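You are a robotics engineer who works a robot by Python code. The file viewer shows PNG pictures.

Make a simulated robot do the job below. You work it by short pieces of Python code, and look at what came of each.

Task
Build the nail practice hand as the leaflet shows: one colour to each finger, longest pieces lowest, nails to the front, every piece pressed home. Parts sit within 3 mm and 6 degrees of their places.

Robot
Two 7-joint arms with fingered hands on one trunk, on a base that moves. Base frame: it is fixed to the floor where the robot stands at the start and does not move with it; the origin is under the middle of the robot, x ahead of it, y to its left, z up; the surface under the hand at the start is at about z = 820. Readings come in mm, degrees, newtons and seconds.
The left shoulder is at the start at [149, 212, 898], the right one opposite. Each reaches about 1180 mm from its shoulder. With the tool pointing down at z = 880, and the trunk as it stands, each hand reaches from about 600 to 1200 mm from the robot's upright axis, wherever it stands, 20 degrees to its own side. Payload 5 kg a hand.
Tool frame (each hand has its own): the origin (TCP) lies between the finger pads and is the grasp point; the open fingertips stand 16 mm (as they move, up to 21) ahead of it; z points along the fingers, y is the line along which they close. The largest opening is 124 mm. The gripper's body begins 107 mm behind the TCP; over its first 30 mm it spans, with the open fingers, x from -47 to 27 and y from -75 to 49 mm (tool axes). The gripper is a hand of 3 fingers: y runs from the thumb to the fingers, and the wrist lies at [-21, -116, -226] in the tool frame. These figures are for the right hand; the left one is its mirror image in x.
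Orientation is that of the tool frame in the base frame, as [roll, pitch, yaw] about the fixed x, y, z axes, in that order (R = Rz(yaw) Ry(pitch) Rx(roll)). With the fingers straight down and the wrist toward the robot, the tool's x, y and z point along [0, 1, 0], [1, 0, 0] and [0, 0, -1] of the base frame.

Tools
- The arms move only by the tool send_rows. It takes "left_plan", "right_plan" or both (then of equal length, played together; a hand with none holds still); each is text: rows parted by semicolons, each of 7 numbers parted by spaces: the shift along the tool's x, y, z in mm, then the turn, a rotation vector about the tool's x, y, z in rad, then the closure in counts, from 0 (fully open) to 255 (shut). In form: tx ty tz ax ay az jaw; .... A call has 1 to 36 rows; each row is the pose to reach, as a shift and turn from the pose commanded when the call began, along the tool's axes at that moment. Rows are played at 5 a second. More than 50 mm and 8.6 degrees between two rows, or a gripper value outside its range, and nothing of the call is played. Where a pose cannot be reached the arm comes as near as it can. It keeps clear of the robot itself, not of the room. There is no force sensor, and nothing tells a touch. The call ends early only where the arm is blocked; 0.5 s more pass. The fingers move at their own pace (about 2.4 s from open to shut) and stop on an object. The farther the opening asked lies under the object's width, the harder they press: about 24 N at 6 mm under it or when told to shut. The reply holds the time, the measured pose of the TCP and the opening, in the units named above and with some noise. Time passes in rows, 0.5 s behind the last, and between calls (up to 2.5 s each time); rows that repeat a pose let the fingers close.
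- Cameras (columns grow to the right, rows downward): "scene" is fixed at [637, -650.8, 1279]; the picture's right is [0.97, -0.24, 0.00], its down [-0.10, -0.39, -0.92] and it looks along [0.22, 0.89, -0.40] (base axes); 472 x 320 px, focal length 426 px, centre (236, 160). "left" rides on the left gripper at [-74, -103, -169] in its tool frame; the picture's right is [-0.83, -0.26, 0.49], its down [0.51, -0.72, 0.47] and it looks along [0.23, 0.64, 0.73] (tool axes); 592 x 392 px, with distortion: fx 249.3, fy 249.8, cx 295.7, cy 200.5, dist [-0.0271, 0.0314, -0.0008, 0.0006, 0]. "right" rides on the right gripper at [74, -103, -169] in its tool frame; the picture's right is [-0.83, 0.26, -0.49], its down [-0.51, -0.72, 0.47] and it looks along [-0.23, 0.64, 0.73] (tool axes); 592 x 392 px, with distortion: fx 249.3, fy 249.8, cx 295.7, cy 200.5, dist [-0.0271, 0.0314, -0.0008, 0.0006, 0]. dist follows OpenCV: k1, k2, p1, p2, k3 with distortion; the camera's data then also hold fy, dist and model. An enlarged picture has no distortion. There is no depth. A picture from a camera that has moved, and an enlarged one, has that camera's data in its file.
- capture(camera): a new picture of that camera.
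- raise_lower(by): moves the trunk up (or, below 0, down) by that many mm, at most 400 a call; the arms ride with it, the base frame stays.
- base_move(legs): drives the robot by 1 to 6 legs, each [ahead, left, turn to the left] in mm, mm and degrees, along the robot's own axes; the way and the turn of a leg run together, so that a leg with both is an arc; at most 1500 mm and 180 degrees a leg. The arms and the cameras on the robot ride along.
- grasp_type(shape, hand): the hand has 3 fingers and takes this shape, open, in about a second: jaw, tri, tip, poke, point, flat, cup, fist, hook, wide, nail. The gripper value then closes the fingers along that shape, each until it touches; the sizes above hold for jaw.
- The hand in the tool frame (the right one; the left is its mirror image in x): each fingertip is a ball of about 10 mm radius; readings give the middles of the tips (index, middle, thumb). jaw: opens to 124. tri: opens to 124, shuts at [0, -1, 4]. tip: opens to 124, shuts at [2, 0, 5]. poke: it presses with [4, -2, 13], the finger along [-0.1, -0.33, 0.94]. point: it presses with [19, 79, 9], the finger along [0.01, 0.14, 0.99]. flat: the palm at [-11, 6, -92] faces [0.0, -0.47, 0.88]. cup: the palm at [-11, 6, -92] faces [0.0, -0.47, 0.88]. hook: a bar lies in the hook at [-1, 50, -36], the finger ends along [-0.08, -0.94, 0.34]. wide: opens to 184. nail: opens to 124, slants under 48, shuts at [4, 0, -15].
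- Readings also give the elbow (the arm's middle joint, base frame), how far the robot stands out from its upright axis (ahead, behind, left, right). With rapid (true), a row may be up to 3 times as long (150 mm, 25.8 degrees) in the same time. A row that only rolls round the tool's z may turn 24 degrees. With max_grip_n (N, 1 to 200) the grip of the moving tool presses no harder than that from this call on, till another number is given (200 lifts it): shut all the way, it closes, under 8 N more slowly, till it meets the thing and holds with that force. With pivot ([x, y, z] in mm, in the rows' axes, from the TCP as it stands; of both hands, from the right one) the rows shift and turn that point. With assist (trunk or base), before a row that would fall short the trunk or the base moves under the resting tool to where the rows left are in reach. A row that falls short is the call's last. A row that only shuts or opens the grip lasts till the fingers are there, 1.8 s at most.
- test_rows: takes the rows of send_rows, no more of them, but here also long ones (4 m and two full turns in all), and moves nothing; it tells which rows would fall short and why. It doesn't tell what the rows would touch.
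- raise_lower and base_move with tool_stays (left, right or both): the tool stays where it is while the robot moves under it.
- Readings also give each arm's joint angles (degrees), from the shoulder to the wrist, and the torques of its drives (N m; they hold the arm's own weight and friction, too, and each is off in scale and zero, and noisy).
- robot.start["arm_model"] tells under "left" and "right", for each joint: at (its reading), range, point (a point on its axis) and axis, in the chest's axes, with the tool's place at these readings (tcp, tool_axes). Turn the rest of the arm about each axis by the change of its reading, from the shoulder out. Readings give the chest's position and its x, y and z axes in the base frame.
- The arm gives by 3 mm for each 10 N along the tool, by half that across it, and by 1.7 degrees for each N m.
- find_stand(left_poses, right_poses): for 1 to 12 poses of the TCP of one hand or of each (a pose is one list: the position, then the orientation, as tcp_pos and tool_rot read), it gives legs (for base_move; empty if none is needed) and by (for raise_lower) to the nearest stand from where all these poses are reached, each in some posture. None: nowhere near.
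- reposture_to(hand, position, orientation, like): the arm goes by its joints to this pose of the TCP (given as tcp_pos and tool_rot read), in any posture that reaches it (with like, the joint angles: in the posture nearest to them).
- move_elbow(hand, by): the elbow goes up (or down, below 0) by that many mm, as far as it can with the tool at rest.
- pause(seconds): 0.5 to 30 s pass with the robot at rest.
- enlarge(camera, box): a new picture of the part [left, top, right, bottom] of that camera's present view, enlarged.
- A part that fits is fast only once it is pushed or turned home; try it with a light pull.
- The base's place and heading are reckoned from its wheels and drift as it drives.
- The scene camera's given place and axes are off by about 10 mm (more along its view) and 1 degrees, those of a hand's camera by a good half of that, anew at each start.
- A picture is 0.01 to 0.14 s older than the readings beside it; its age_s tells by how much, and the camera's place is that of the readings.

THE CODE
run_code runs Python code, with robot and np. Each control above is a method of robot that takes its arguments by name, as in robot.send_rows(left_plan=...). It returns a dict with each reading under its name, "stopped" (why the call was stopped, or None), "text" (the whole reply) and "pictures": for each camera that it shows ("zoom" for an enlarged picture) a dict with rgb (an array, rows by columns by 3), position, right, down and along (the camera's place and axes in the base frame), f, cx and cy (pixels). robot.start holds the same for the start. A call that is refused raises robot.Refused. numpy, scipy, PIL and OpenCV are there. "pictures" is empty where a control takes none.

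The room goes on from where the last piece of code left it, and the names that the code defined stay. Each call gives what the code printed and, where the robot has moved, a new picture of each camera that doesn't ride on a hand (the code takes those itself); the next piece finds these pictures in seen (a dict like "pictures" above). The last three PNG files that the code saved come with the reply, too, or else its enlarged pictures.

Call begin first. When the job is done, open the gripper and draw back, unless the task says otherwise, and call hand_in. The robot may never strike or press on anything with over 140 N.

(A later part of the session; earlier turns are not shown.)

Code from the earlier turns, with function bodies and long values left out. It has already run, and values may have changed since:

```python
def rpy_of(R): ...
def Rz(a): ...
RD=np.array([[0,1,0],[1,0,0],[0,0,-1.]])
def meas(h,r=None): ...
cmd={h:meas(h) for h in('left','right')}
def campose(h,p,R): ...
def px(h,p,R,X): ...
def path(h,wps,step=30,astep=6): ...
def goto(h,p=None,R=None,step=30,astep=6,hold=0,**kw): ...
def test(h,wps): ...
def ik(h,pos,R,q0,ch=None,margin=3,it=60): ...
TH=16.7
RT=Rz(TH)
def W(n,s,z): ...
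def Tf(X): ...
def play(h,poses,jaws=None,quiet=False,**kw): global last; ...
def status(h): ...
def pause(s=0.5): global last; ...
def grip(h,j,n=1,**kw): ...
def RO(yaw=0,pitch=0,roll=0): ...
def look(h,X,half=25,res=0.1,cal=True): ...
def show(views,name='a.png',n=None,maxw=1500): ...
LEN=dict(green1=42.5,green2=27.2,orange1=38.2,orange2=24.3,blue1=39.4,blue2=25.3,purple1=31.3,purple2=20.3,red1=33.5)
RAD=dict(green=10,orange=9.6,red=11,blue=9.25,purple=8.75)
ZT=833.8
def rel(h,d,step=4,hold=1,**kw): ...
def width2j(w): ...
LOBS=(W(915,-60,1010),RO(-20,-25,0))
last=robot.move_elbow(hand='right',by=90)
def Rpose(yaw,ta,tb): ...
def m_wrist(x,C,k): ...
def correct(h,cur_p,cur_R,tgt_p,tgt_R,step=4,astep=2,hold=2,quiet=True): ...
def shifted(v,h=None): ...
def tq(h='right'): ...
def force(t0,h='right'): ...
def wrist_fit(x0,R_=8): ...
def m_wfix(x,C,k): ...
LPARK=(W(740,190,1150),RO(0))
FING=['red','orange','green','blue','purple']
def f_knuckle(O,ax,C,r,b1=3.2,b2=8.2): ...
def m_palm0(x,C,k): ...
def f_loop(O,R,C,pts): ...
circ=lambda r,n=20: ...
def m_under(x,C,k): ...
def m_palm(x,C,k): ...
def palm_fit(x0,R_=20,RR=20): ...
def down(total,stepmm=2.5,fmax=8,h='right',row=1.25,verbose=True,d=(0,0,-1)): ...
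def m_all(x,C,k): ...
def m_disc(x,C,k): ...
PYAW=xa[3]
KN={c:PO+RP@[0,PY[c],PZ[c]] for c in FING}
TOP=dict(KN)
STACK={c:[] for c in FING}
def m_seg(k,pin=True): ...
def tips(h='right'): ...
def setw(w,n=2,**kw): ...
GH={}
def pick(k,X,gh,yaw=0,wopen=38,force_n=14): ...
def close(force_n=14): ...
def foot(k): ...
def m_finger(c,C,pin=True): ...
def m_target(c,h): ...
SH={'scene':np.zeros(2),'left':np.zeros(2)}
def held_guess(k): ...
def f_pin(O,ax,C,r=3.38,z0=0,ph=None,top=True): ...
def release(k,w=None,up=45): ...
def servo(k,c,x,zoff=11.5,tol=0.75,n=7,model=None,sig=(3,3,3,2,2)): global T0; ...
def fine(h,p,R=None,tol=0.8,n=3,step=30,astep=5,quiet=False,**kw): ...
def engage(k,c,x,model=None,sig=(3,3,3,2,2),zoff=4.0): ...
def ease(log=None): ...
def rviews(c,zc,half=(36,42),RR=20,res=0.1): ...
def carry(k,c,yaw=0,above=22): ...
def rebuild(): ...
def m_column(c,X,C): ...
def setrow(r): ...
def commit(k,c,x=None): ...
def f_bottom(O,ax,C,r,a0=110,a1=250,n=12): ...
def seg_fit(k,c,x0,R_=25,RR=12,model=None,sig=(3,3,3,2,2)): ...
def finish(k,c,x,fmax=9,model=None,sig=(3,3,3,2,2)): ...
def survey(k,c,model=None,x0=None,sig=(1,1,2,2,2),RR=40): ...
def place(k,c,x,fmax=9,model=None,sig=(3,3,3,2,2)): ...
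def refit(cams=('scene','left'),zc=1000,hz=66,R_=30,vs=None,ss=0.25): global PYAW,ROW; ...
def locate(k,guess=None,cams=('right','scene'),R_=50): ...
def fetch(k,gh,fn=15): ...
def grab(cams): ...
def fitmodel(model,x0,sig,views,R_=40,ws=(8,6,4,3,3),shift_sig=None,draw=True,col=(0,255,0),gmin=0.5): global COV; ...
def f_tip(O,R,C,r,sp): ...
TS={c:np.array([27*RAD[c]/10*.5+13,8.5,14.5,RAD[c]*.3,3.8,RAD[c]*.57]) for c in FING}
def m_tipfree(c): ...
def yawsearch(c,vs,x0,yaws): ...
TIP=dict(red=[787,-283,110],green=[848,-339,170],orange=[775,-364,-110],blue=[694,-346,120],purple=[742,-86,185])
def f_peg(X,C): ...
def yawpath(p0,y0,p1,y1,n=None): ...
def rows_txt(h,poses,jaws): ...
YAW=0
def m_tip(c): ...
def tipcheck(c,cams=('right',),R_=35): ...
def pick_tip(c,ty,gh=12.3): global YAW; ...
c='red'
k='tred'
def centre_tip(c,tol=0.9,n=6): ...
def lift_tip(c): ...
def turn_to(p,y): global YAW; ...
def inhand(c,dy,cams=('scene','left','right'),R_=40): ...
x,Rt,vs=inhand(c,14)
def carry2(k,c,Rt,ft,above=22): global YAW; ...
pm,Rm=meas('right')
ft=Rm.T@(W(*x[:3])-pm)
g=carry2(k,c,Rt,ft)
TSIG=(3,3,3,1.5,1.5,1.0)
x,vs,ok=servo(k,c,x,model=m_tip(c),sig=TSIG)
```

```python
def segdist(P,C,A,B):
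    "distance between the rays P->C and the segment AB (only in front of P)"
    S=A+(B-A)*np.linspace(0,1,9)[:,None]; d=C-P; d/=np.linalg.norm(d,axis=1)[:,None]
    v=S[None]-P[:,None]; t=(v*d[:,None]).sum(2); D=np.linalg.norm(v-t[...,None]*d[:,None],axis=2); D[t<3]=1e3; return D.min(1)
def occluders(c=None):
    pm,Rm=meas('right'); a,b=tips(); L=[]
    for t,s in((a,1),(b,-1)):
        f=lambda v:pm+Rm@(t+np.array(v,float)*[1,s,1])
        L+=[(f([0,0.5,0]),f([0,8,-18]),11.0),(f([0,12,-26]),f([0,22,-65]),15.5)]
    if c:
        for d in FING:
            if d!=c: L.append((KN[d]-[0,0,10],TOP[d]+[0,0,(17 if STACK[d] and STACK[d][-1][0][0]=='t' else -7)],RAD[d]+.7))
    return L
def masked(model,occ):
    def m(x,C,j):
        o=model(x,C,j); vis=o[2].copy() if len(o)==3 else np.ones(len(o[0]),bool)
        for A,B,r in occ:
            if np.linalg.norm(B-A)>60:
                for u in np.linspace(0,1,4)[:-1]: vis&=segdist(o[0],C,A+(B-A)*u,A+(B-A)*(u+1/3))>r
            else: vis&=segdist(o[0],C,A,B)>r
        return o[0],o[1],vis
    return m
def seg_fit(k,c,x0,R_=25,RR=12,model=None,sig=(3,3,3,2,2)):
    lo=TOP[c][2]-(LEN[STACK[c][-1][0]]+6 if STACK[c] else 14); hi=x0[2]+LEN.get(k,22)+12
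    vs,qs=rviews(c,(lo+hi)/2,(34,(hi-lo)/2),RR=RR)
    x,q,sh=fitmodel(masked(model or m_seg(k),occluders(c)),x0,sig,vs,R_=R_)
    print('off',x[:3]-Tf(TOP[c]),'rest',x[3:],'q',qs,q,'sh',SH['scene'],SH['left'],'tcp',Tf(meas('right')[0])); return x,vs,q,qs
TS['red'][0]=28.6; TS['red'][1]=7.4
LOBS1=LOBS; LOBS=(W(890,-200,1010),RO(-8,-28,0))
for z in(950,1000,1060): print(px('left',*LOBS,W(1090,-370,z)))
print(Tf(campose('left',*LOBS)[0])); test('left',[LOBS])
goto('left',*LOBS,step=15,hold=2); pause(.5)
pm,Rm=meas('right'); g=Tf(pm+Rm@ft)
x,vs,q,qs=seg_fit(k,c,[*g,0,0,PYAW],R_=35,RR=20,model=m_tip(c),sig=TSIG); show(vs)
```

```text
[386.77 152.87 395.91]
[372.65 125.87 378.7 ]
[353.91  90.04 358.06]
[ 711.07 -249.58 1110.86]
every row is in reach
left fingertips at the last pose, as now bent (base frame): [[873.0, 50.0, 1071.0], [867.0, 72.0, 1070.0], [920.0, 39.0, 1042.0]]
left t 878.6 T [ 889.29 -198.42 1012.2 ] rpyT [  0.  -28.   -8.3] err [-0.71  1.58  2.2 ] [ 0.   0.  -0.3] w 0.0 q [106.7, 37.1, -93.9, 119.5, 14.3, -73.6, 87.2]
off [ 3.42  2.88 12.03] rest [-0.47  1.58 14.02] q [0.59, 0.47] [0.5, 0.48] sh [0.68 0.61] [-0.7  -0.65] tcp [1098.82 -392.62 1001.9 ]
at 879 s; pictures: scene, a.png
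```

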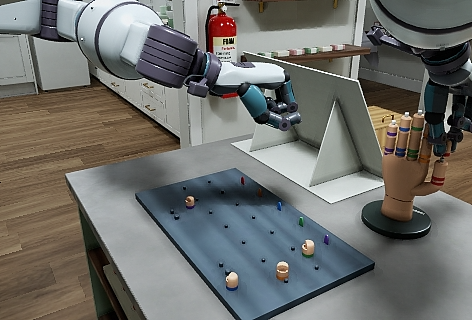

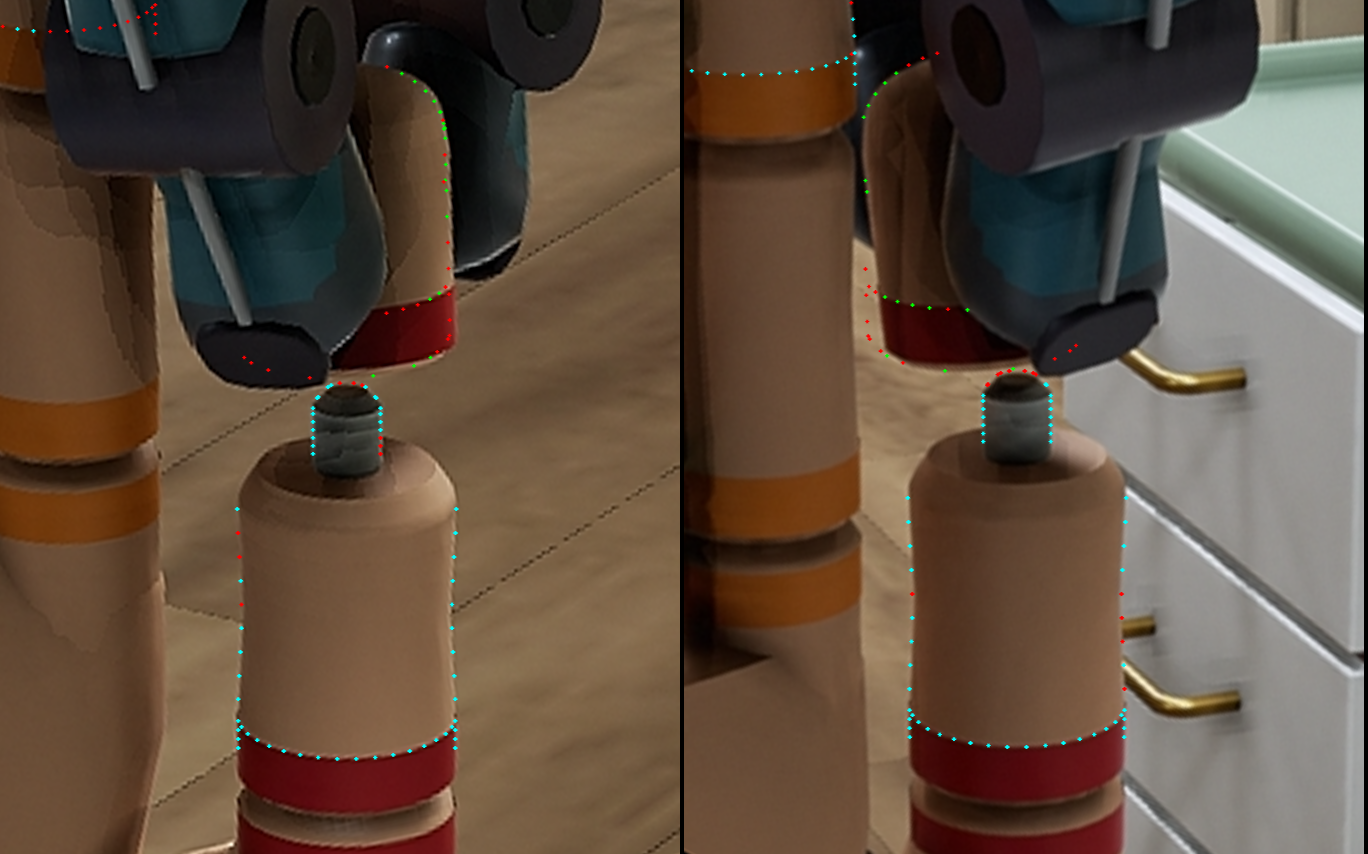

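```python
print(last['right_grip_width'],last['right_fingertips']); status('right')
x,vs,q,qs=seg_fit(k,c,[*x[:3],0,4,PYAW],R_=20,RR=20,model=m_tip(c),sig=(3,3,3,5,5,1))
pause(2); print(last['right_grip_width'],last['right_fingertips'])
x,vs2,q,qs=seg_fit(k,c,x,R_=20,RR=20,model=m_tip(c),sig=(3,3,3,5,5,1))
show(vs2+[look('right',W(*x[:3])+[0,0,14],(30,30),0.1)])
```

```text
13.8 [[2.8, 17.7, 5.8], [-13.3, -3.1, -71.0], [0.6, -13.6, 2.8]]
right t 879.1 T [1098.82 -392.62 1001.9 ] rpyT [-1.2  -1.   -0.48] err [ 1.4  -0.82  0.63] [-0.06 -0.26  0.16] w 13.8 q [130.3, 32.5, -121.2, 74.7, -103.4, 45.3, -125.7]
off [ 2.35  1.54 12.15] rest [ 2.92  5.48 13.97] q [0.6, 0.49] [0.72, 0.79] sh [0.68 0.62] [-0.71 -0.65] tcp [1098.82 -392.62 1001.9 ]
13.4 [[3.1, 18.4, 4.7], [-13.3, -3.1, -71.0], [1.0, -15.2, 2.8]]
off [ 2.06  0.86 10.27] rest [ 2.07  4.89 13.89] q [0.6, 0.46] [0.72, 0.71] sh [0.66 0.6 ] [-0.07 -0.08] tcp [1098.76 -392.49 1002.1 ]
at 881 s; pictures: scene, a.png
```

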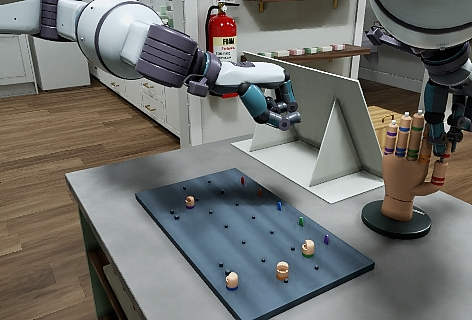

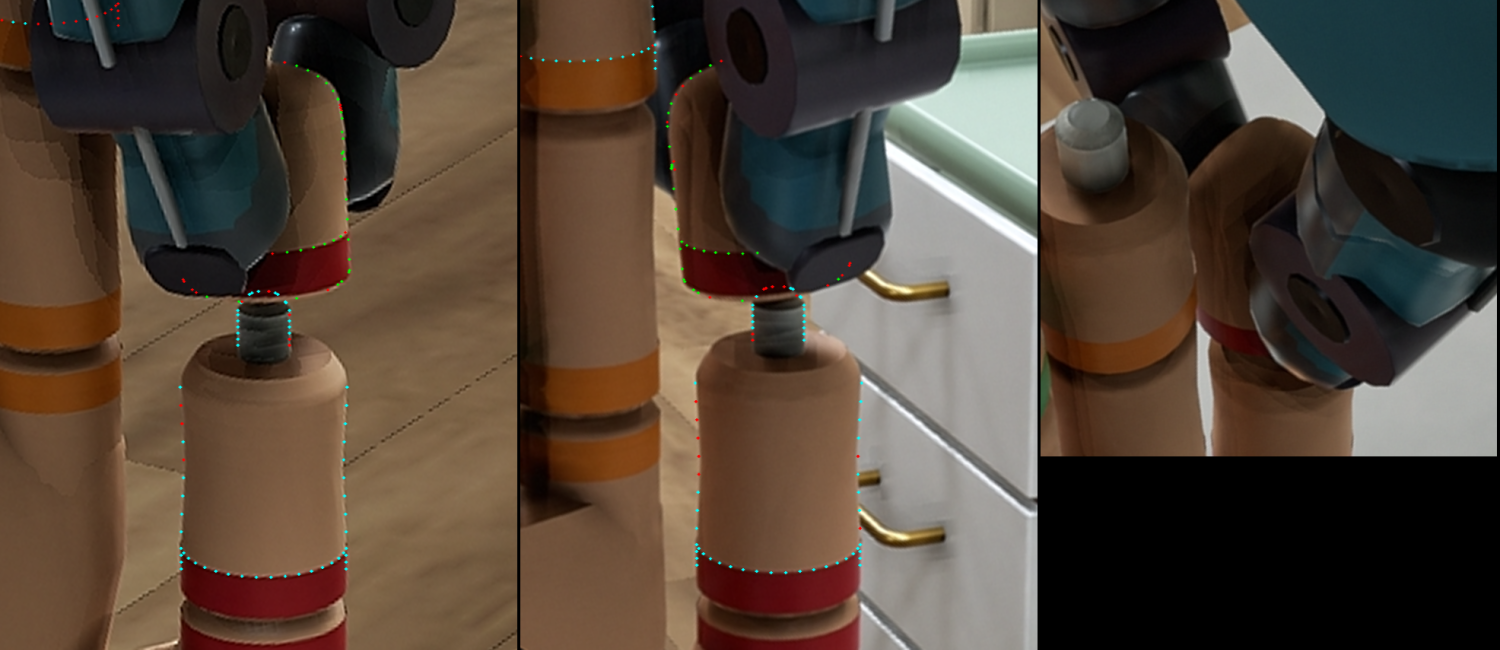

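```python
TS2=(3,3,3,4,4,1)
x,vs,q,qs=seg_fit(k,c,x,R_=25,RR=10,model=m_tip(c),sig=TS2); print(last['right_fingertips'])
if x[2]-TOP[c][2]>8.8:
    tgt=TOP[c]+[0,0,max(10.8,x[2]-TOP[c][2])]
    correct('right',W(*x[:3]),Rpose(0,x[3],x[4]),tgt,Rpose(0,0,0),step=3,astep=3)
    x,vs,q,qs=seg_fit(k,c,[*Tf(tgt),0,0,PYAW],R_=28,RR=10,model=m_tip(c),sig=TS2); print(last['right_fingertips'])
    T0=tq()
    if np.linalg.norm(x[:2]-Tf(TOP[c])[:2])<1.3 and min(q)>0.5:
        tg=TOP[c]+[0,0,5.5]; d=tg-W(*x[:3]); d[:2]*=0.5
        goto('right',cmd['right'][0]+d,None,step=1.5,hold=1,quiet=True); print(force(T0))
        x,vs,q,qs=seg_fit(k,c,[*Tf(tg),0,0,PYAW],R_=28,RR=10,model=m_tip(c),sig=TS2); print(last['right_fingertips'])
show(vs)
```

```text
off [ 2.04  0.87 10.2 ] rest [ 2.57  4.77 13.86] q [0.58, 0.48] [0.7, 0.71] sh [0.67 0.6 ] [-0.08 -0.09] tcp [1098.76 -392.49 1002.1 ]
[[3.1, 18.4, 4.7], [-13.3, -3.1, -71.0], [1.0, -15.2, 2.8]]
off [-0.74 -0.81  9.8 ] rest [ 1.9   0.12 14.  ] q [0.57, 0.47] [0.81, 0.78] sh [0.7  0.58] [ 0.54 -0.15] tcp [1094.68 -393.88 1001.2 ]
[[3.1, 18.4, 4.7], [-13.3, -3.1, -71.0], [0.9, -14.1, 2.7]]
[2.09 0.11 2.17]
off [ 0.17 -0.15  7.34] rest [ 1.19  1.13 14.11] q [0.48, 0.33] [0.71, 0.71] sh [0.85 1.13] [0.72 0.4 ] tcp [1094.99 -393.56  999.3 ]
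[[3.1, 18.4, 4.7], [-13.3, -3.1, -71.0], [0.9, -14.1, 2.7]]
at 883 s; pictures: scene, a.png
```

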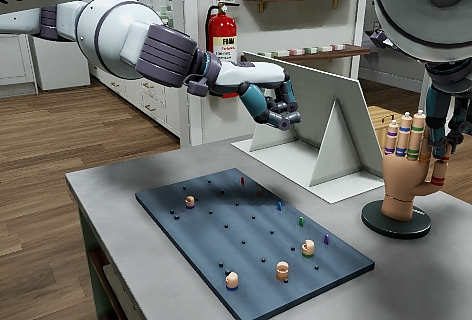

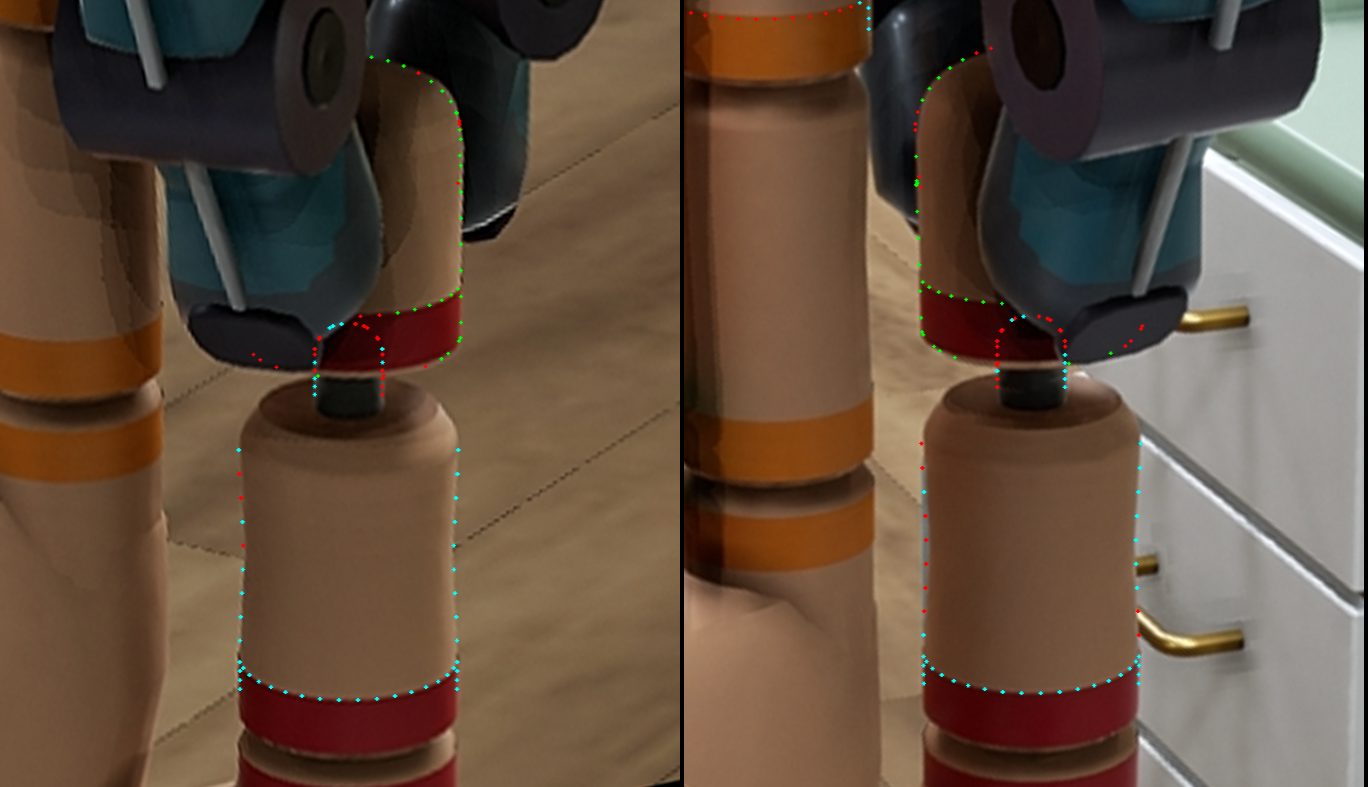

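```python
log=down(3,1,fmax=5,row=1); pause(.5)
x,vs,q,qs=seg_fit(k,c,[*Tf(TOP[c]),0,0,PYAW]+np.array([0,0,4,0,0,0]),R_=28,RR=10,model=m_tip(c),sig=TS2); show(vs,'b.png')
assert x[2]-TOP[c][2]<6
setw(36,2); rel('right',(0,0,50),step=6,quiet=True); rel('right',(0,0,60),step=15,quiet=True)
goto('right',W(1090,-470,1120),RO(-10),step=15,hold=2); pause(.5)
vs=[look(h,TOP[c]+[0,0,14],(24,28),0.08) for h in('scene','left','right')]; show(vs)
```

```text
[[   1.   1095.17 -394.34  998.4     0.28   -0.47    2.78]
 [   2.   1094.99 -392.51  997.1     0.64   -0.54    4.33]
 [   3.   1094.91 -392.8   996.8     1.14   -0.42    5.22]]
off [ 0.18 -0.38  6.74] rest [ 1.74  3.04 14.04] q [0.51, 0.27] [0.8, 0.72] sh [2.63 1.89] [ 1.9  -0.06] tcp [1094.88 -392.9   996.8 ]
Traceback (most recent call last):
  File "code98", line 4, in <module>
    assert x[2]-TOP[c][2]<6
           ^^^^^^^^^^^^^^^^
AssertionError
at 885 s; pictures: scene, b.png
```

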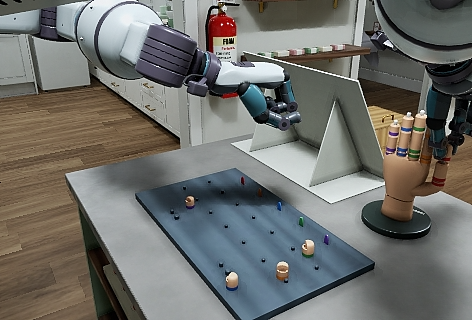

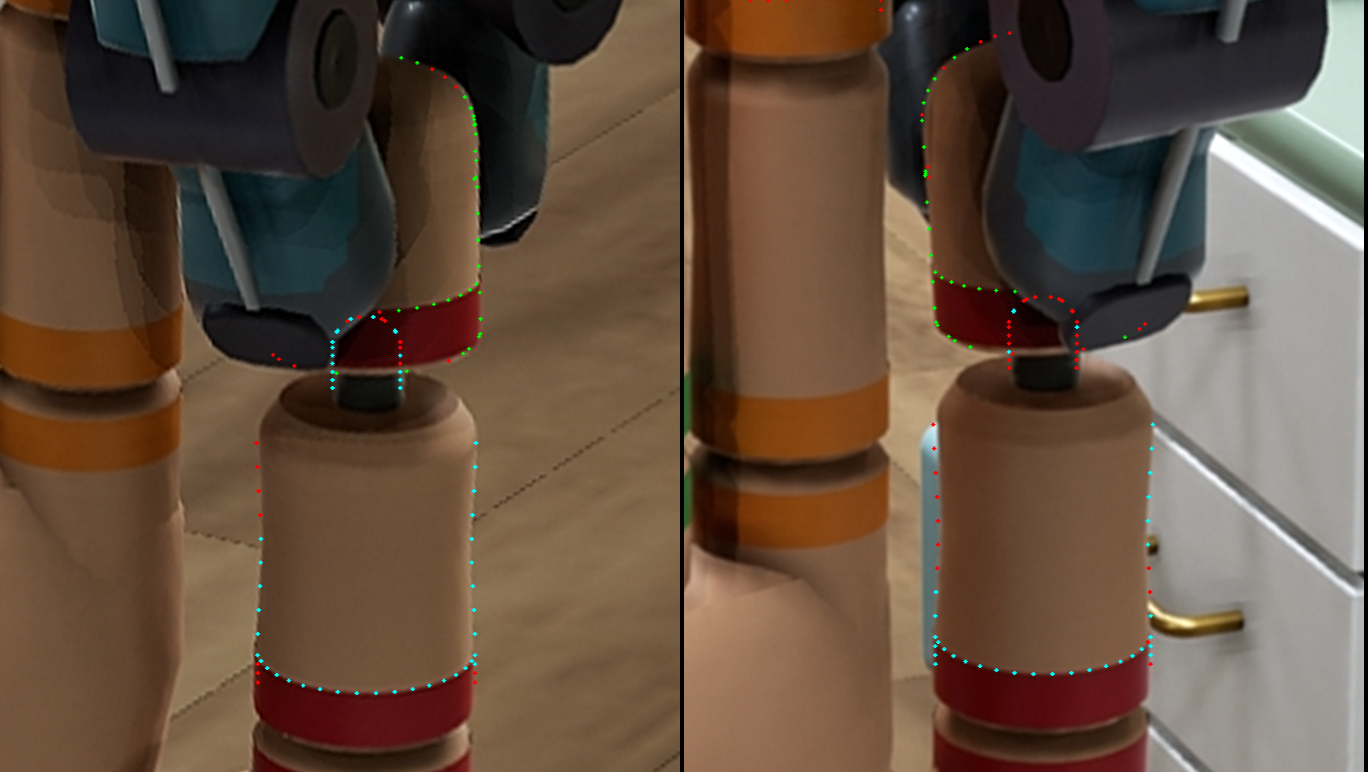

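```python
rel('right',(0,0,5),step=1.25,quiet=True); pause(.5); print(force(T0),last['right_fingertips'])
SH['scene']=np.array([0.9,0.8])
x,vs,q,qs=seg_fit(k,c,[*Tf(TOP[c]),1,2,PYAW]+np.array([0,0,7.5,0,0,0]),R_=20,RR=20,model=m_tip(c),sig=TS2); show(vs,'b.png')
```

```text
[ 0.62  1.19 -0.86] [[1.9, 17.9, 5.6], [-13.3, -3.1, -71.0], [0.2, -13.1, 3.2]]
off [ 0.24 -0.18  6.93] rest [ 4.5  -1.05 14.03] q [0.49, 0.35] [0.88, 0.74] sh [0.71 1.01] [ 0.45 -0.35] tcp [1094.57 -393.22  999.5 ]
at 887 s; pictures: scene, b.png
```

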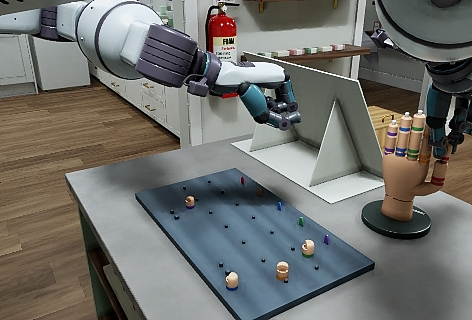

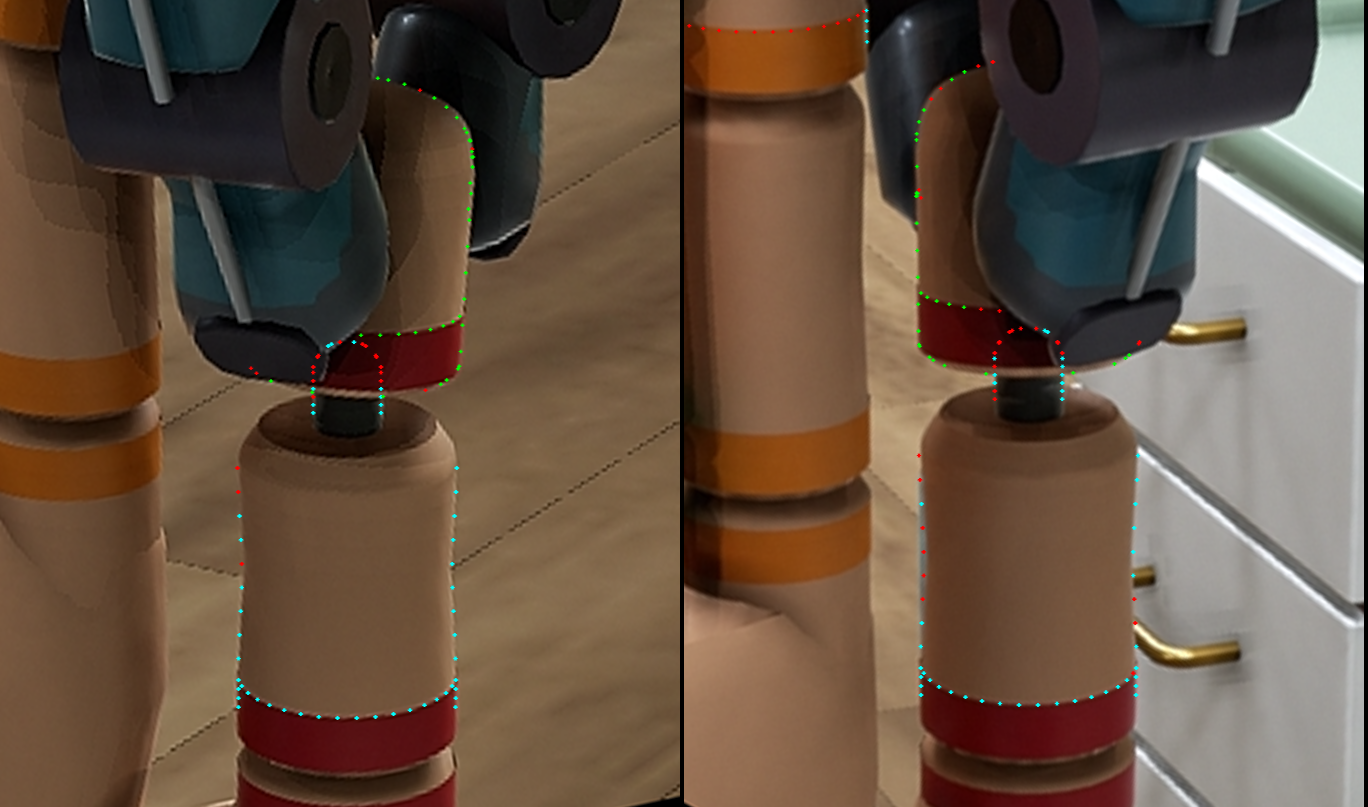

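```python
v=look('right',W(*x[:3])+[0,0,14],(24,24),0.06)
xo,q,sh=fitmodel(masked(m_tip(c),occluders(c)),x,[.3,.3,.3,2,2,12],[v],R_=30,shift_sig=2,ws=(16,12,8,6,4,3,3)); print(xo,q,sh,COV)
vl=look('left',W(*x[:3])+[0,0,14],(24,24),0.06)
show([v,vl]); status('right')
```

```text
[1096.26 -391.68  979.58    5.36   -1.96    8.84] [0.76] [[0.02 0.5 ]] [0.29 0.29 0.28 0.52 0.36 1.  ]
right t 886.7 T [1094.57 -393.22  999.5 ] rpyT [ 3.51 -3.19 -0.6 ] err [-0.32  0.64  0.14] [-0.15  0.05  0.2 ] w 13.8 q [129.4, 35.5, -120.1, 77.1, -105.4, 41.0, -122.9]
at 887 s; pictures: a.png
```

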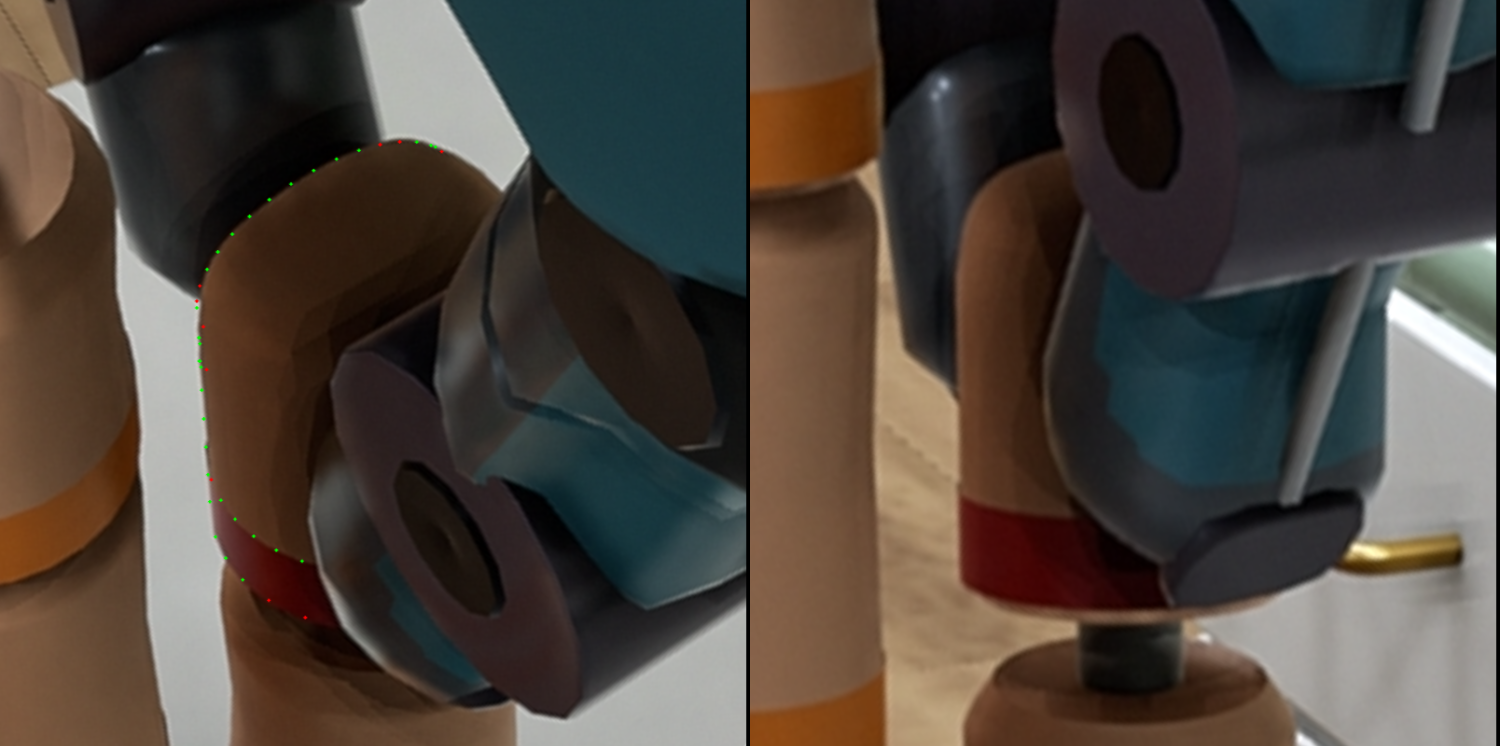

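```python
P_=W(*x[:3])+[0,0,1]
correct('right',P_,Rpose(0,4.8,-1.3),P_+[0,0,0.5],Rpose(2,0,0),step=1,astep=1.2); pause(.5); print(force(T0),last['right_fingertips'])
x,vs,q,qs=seg_fit(k,c,[*x[:3],0,0,PYAW],R_=20,RR=15,model=m_tip(c),sig=TS2)
for i in range(2):
    log=down(2,1,fmax=3.5,row=1); pause(.5)
    x,vs,q,qs=seg_fit(k,c,x-[0,0,1,0,0,0],R_=22,RR=15,model=m_tip(c),sig=TS2); print(last['right_fingertips'])
    if log[-1,6]>3.5: break
show(vs)
```

```text
[-0.75 -0.89  2.31] [[1.9, 17.9, 5.6], [-13.3, -3.1, -71.0], [0.2, -13.1, 3.2]]
off [-0.04 -0.4   8.03] rest [ 0.92  0.71 14.1 ] q [0.48, 0.31] [0.89, 0.74] sh [1.86 1.39] [ 1.24 -0.44] tcp [1092.89 -394.28  999.2 ]
[[   1.   1092.73 -394.13  998.9    -0.55   -0.73    2.59]
 [   2.   1094.26 -393.55  998.6     2.53    0.09    1.4 ]]
off [-0.08 -0.41  7.3 ] rest [ 0.    1.97 14.14] q [0.44, 0.25] [0.86, 0.74] sh [2.37 1.88] [ 2.2 -0.3] tcp [1094.26 -393.55  998.6 ]
[[1.9, 17.9, 5.6], [-13.3, -3.1, -71.0], [-0.3, -13.6, 3.0]]
[[   1.   1094.14 -393.61  998.6     1.15    0.04    2.77]
 [   2.   1093.92 -393.65  998.3     2.2    -0.09    3.04]]
off [-0.05 -0.41  7.08] rest [-0.35  2.62 14.1 ] q [0.39, 0.29] [0.83, 0.7] sh [2.27 1.94] [ 2.32 -0.19] tcp [1093.92 -393.65  998.2 ]
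[[1.9, 17.9, 5.6], [-13.3, -3.1, -71.0], [-0.3, -13.6, 3.0]]
at 892 s; pictures: scene, a.png
```

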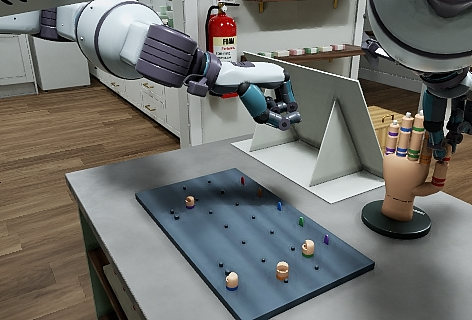

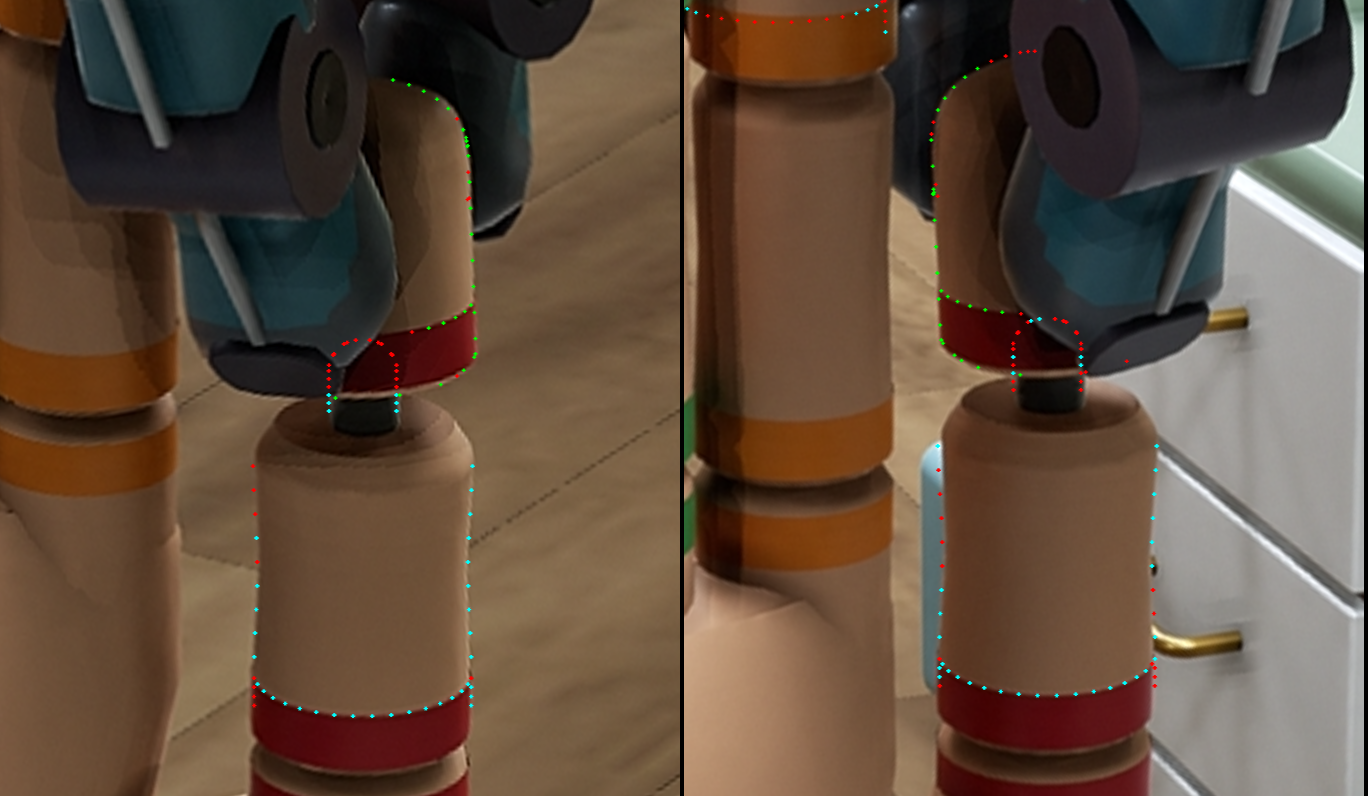

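```python
def wiggle(r=1.0,turns=1,n=10,bias=(0,0,0),h='right'):
    p,R=cmd[h]; b=W(*bias); N=n*turns
    poses=[(p+b*min(1,(i+1)/3)+W(r*np.cos(2*np.pi*i/n),r*np.sin(2*np.pi*i/n),0),R) for i in range(N)]+[(p+b,R)]*2
    play(h,poses,quiet=True)
wiggle(1.0,1,10,(0,-0.8,0)); pause(.5); print(force(T0),last['right_fingertips'])
x,vs,q,qs=seg_fit(k,c,[*x[:2],x[2]-2,0,0,PYAW],R_=35,RR=22,model=m_tip(c),sig=TS2); show(vs)
```

```text
[ 0.01 -0.73  2.79] [[1.9, 17.9, 5.6], [-13.3, -3.1, -71.0], [1.4, -13.9, 2.4]]
off [ 0.17 -0.54  6.69] rest [-0.48  2.72 14.13] q [0.36, 0.24] [0.71, 0.62] sh [3.21 2.12] [ 2.43 -0.36] tcp [1095.51 -394.96  998.2 ]
at 895 s; pictures: scene, a.png
```

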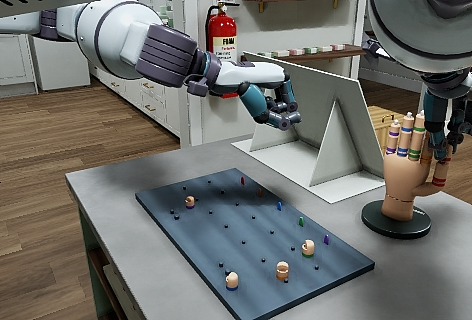

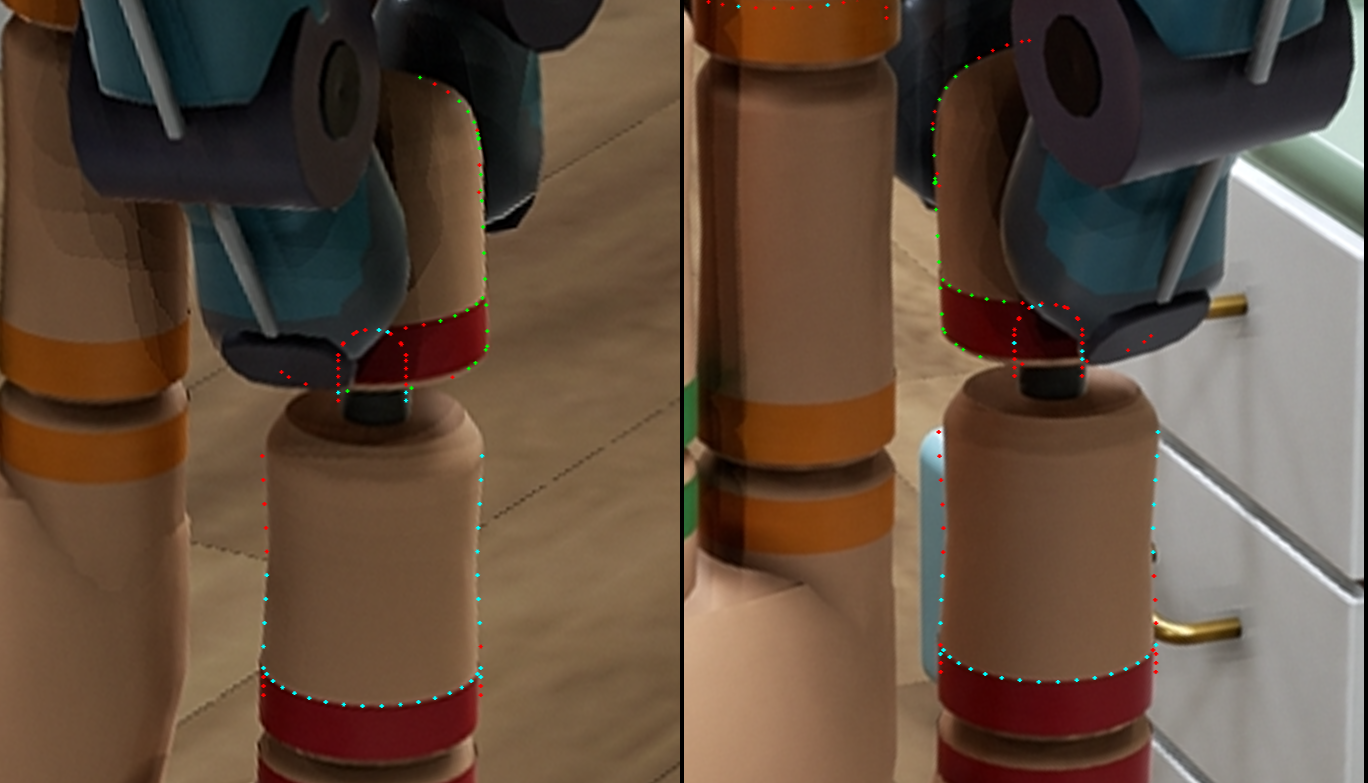

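```python
rel('right',(0,2.0,3.0),step=1,quiet=True); pause(.5); print(force(T0))
SH['scene']=np.array([1.5,1.2])
x,vs,q,qs=seg_fit(k,c,[*x[:2],x[2]+.5,0,0,PYAW],R_=25,RR=25,model=m_tip(c),sig=TS2); show(vs)
```

```text
[ 0.53 -1.04  0.87]
off [ 0.17 -0.    6.81] rest [ 0.83  2.49 14.  ] q [0.47, 0.38] [0.7, 0.71] sh [0.75 0.91] [ 0.39 -0.58] tcp [1094.46 -392.88  999.7 ]
at 897 s; pictures: scene, a.png
```

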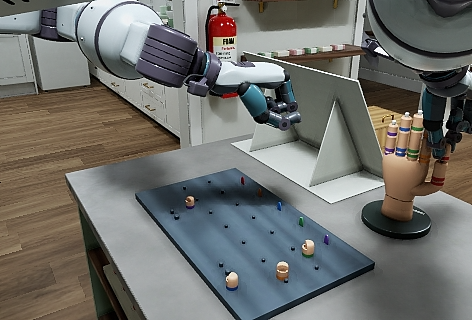

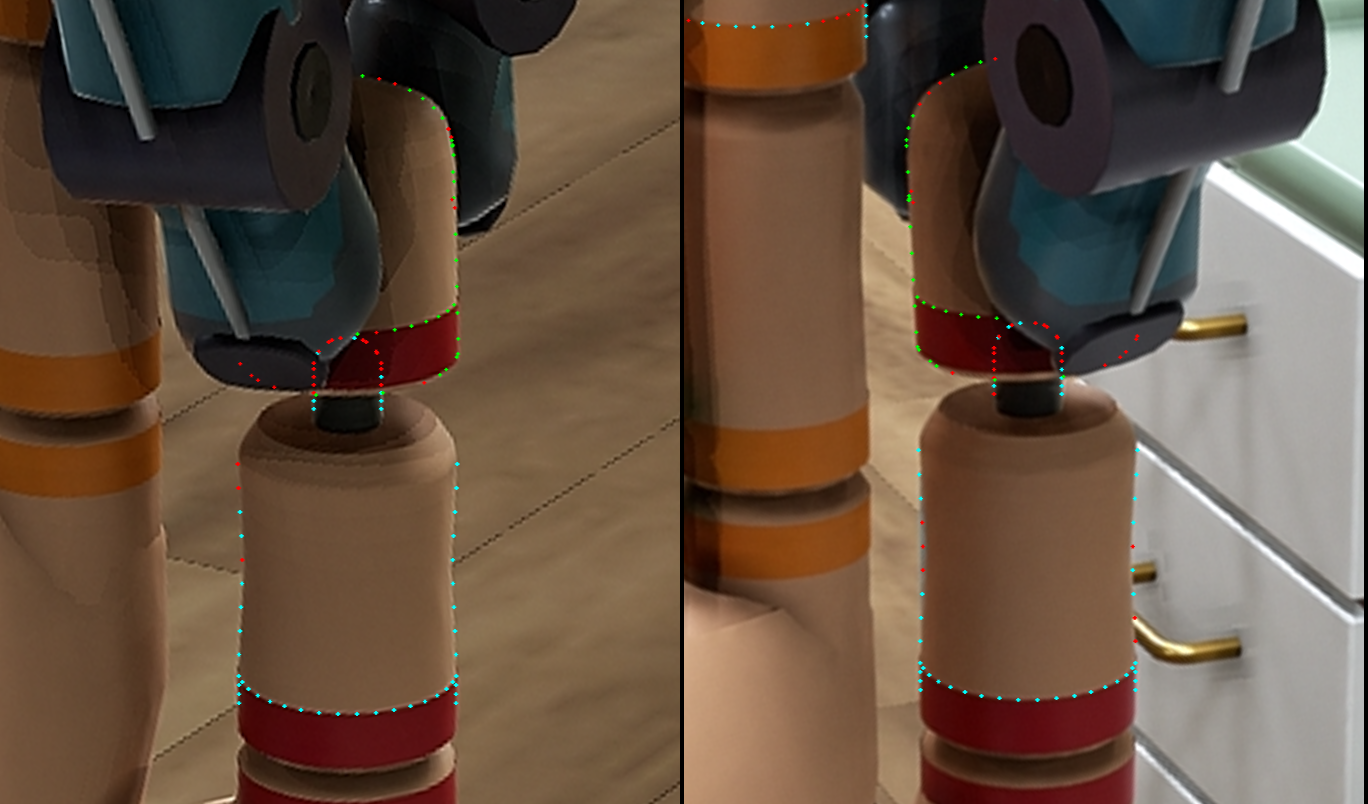

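```python
grip('right',255,3,max_grip_n=5); print(last['right_grip_width'],last['right_fingertips'])
x,vs1,q,qs=seg_fit(k,c,x,R_=20,RR=15,model=m_tip(c),sig=TS2)
js=[width2j(w) for w in(14,16,18,20,22,24,27,30,34,36,36)]
play('right',[cmd['right']]*len(js),js,quiet=True); pause(.5); print(last['right_grip_width'],last['right_fingertips'])
vs=[look(h,TOP[c]+[0,0,12],(34,34),0.1) for h in('scene','left','right')]; show(vs)
```

```text
12.9 [[1.9, 17.2, 5.1], [-13.3, -3.1, -71.0], [0.8, -15.8, 3.1]]
off [-0.04 -0.04  6.87] rest [-0.55  3.24 13.93] q [0.49, 0.35] [0.71, 0.78] sh [0.67 0.92] [ 0.37 -0.44] tcp [1094.4  -392.75 1000.1 ]
37.5 [[0.8, 26.5, 4.9], [-13.6, -4.9, -57.1], [-0.4, -29.4, 3.0]]
at 901 s; pictures: scene, a.png
```

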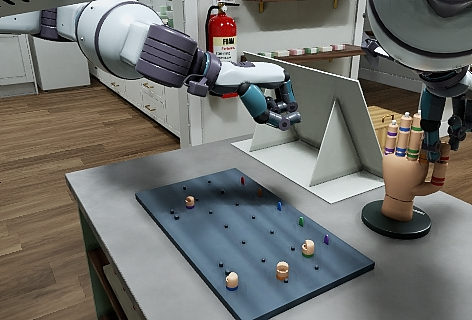

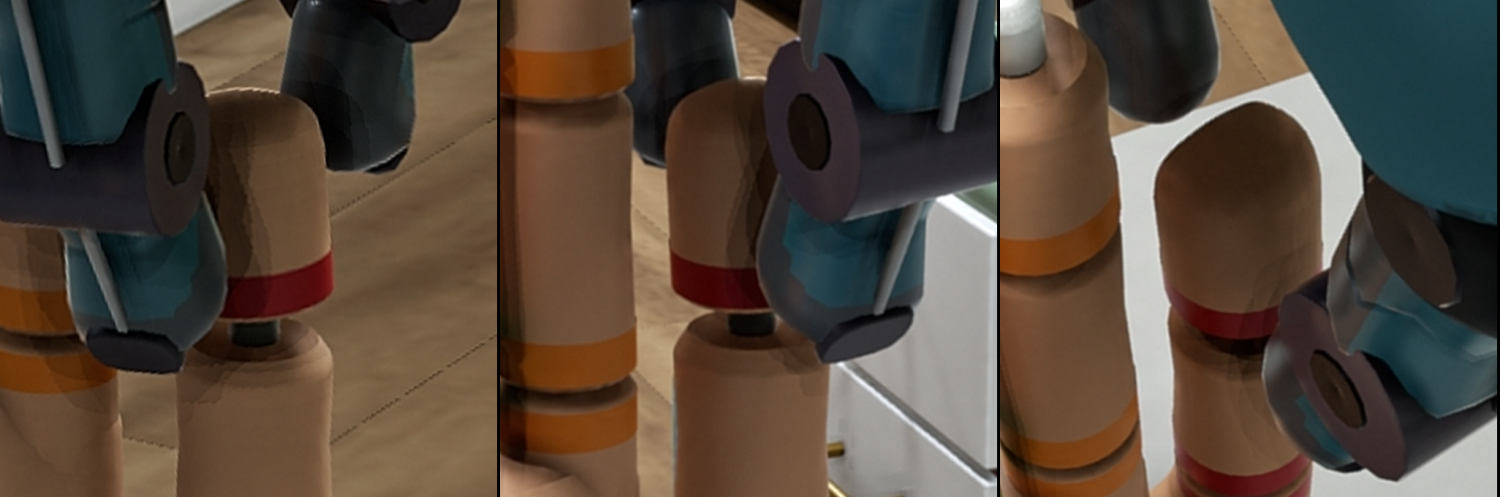

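```python
rel('right',(0,0,50),step=5,quiet=True); rel('right',(0,0,60),step=15,quiet=True)
P_=W(1150,-500,1100); R_s=RO(-10,15,0)
print(px('right',P_,R_s,TOP[c]+[0,0,20]),Tf(campose('right',P_,R_s)[0])); r=test('right',[(W(1100,-470,1120),RO(-10)),(P_,R_s)])
for p,o in(((1130,-480,1100),(0,10,0)),((1160,-500,1100),(-10,0,0)),((1120,-490,1080),(10,0,10)),((1140,-470,1110),(-30,20,0))):
    qq,e=ik('right',W(*p),RO(*o),last['right_joint angles']); cp=Tf(campose('right',W(*p),RO(*o))[0]); d=cp-Tf(TOP[c]+[0,0,20])
    print(p,o,round(e,1),qq.round(),px('right',W(*p),RO(*o),TOP[c]+[0,0,20]),'az',np.degrees(np.arctan2(d[1],d[0])).round(),'el',np.degrees(np.arctan2(d[2],np.hypot(d[0],d[1]))).round())
```

```text
[147.77 282.41 246.55] [1107.95 -417.44 1289.9 ]
every row is in reach
right fingertips at the last pose, as now bent (base frame): [[1270.0, -145.0, 1088.0], [1257.0, -161.0, 1157.0], [1217.0, -152.0, 1105.0]]
(1130, -480, 1100) (0, 10, 0) 0.1 [ 132.   29. -118.   51.  -76.   59. -159.] [173.39 259.56 258.04] az -159.0 el 82.0
(1160, -500, 1100) (-10, 0, 0) 0.2 [ 132.   32. -117.   56.  -91.   52. -141.] [120.36 323.48 210.36] az -144.0 el 84.0
(1120, -490, 1080) (10, 0, 10) 0.0 [ 128.   40. -110.   61.  -72.   46. -169.] [182.7  252.05 258.42] az -139.0 el 67.0
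(1140, -470, 1110) (-30, 20, 0) 0.3 [ 128.   19. -116.   31.  -76.   77. -138.] [197.51 297.95 274.8 ] az 6.0 el 81.0
at 905 s; pictures: scene
```

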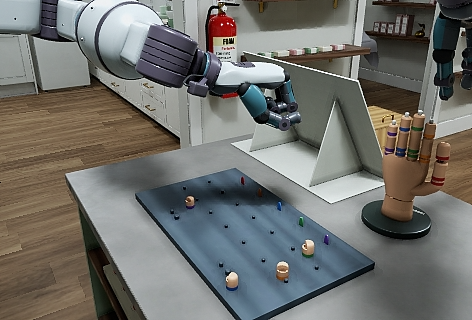

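```python
RTOP=(P_,R_s)
play('right',path('right',[(W(1100,-470,1120),RO(-10)),RTOP],step=15,astep=4)); pause(.7)
vs=[look(h,TOP[c]+[0,0,18],(24,28),0.08) for h in('scene','left','right')]
x,q,sh=fitmodel(m_tip(c),[*Tf(TOP[c]+[0,0,6.5]),0,2,PYAW],[1,1,1,3,3,15],vs,R_=40,shift_sig=1.2,ws=(20,16,12,8,6,4,3,3)); print(x,x[:3]-Tf(TOP[c]),q,sh,COV)
show(vs); vr=refit(); 
```

```text
right t 908.0 T [1151.18 -503.12 1100.4 ] rpyT [ 0.31 15.1  -9.72] err [ 1.18 -3.12  0.4 ] [0.31 0.05 0.2 ] w 37.2 q [126.4, 22.3, -112.2, 32.8, -76.6, 68.7, -159.7]
[1095.88 -392.27  979.1    -1.63    3.3    14.19] [-0.19 -0.74  6.52] [0.75, 0.74, 0.9] [[ 0.23  0.41]
 [-0.38 -0.99]
 [-1.07  0.72]] [0.49 0.49 0.39 0.14 0.17 0.17]
ROW [1081.02 -328.96  880.35   13.29] [0.83, 0.73] [ 0.07  0.7  -0.24 -0.5 ]
at 909 s; pictures: scene, a.png
```

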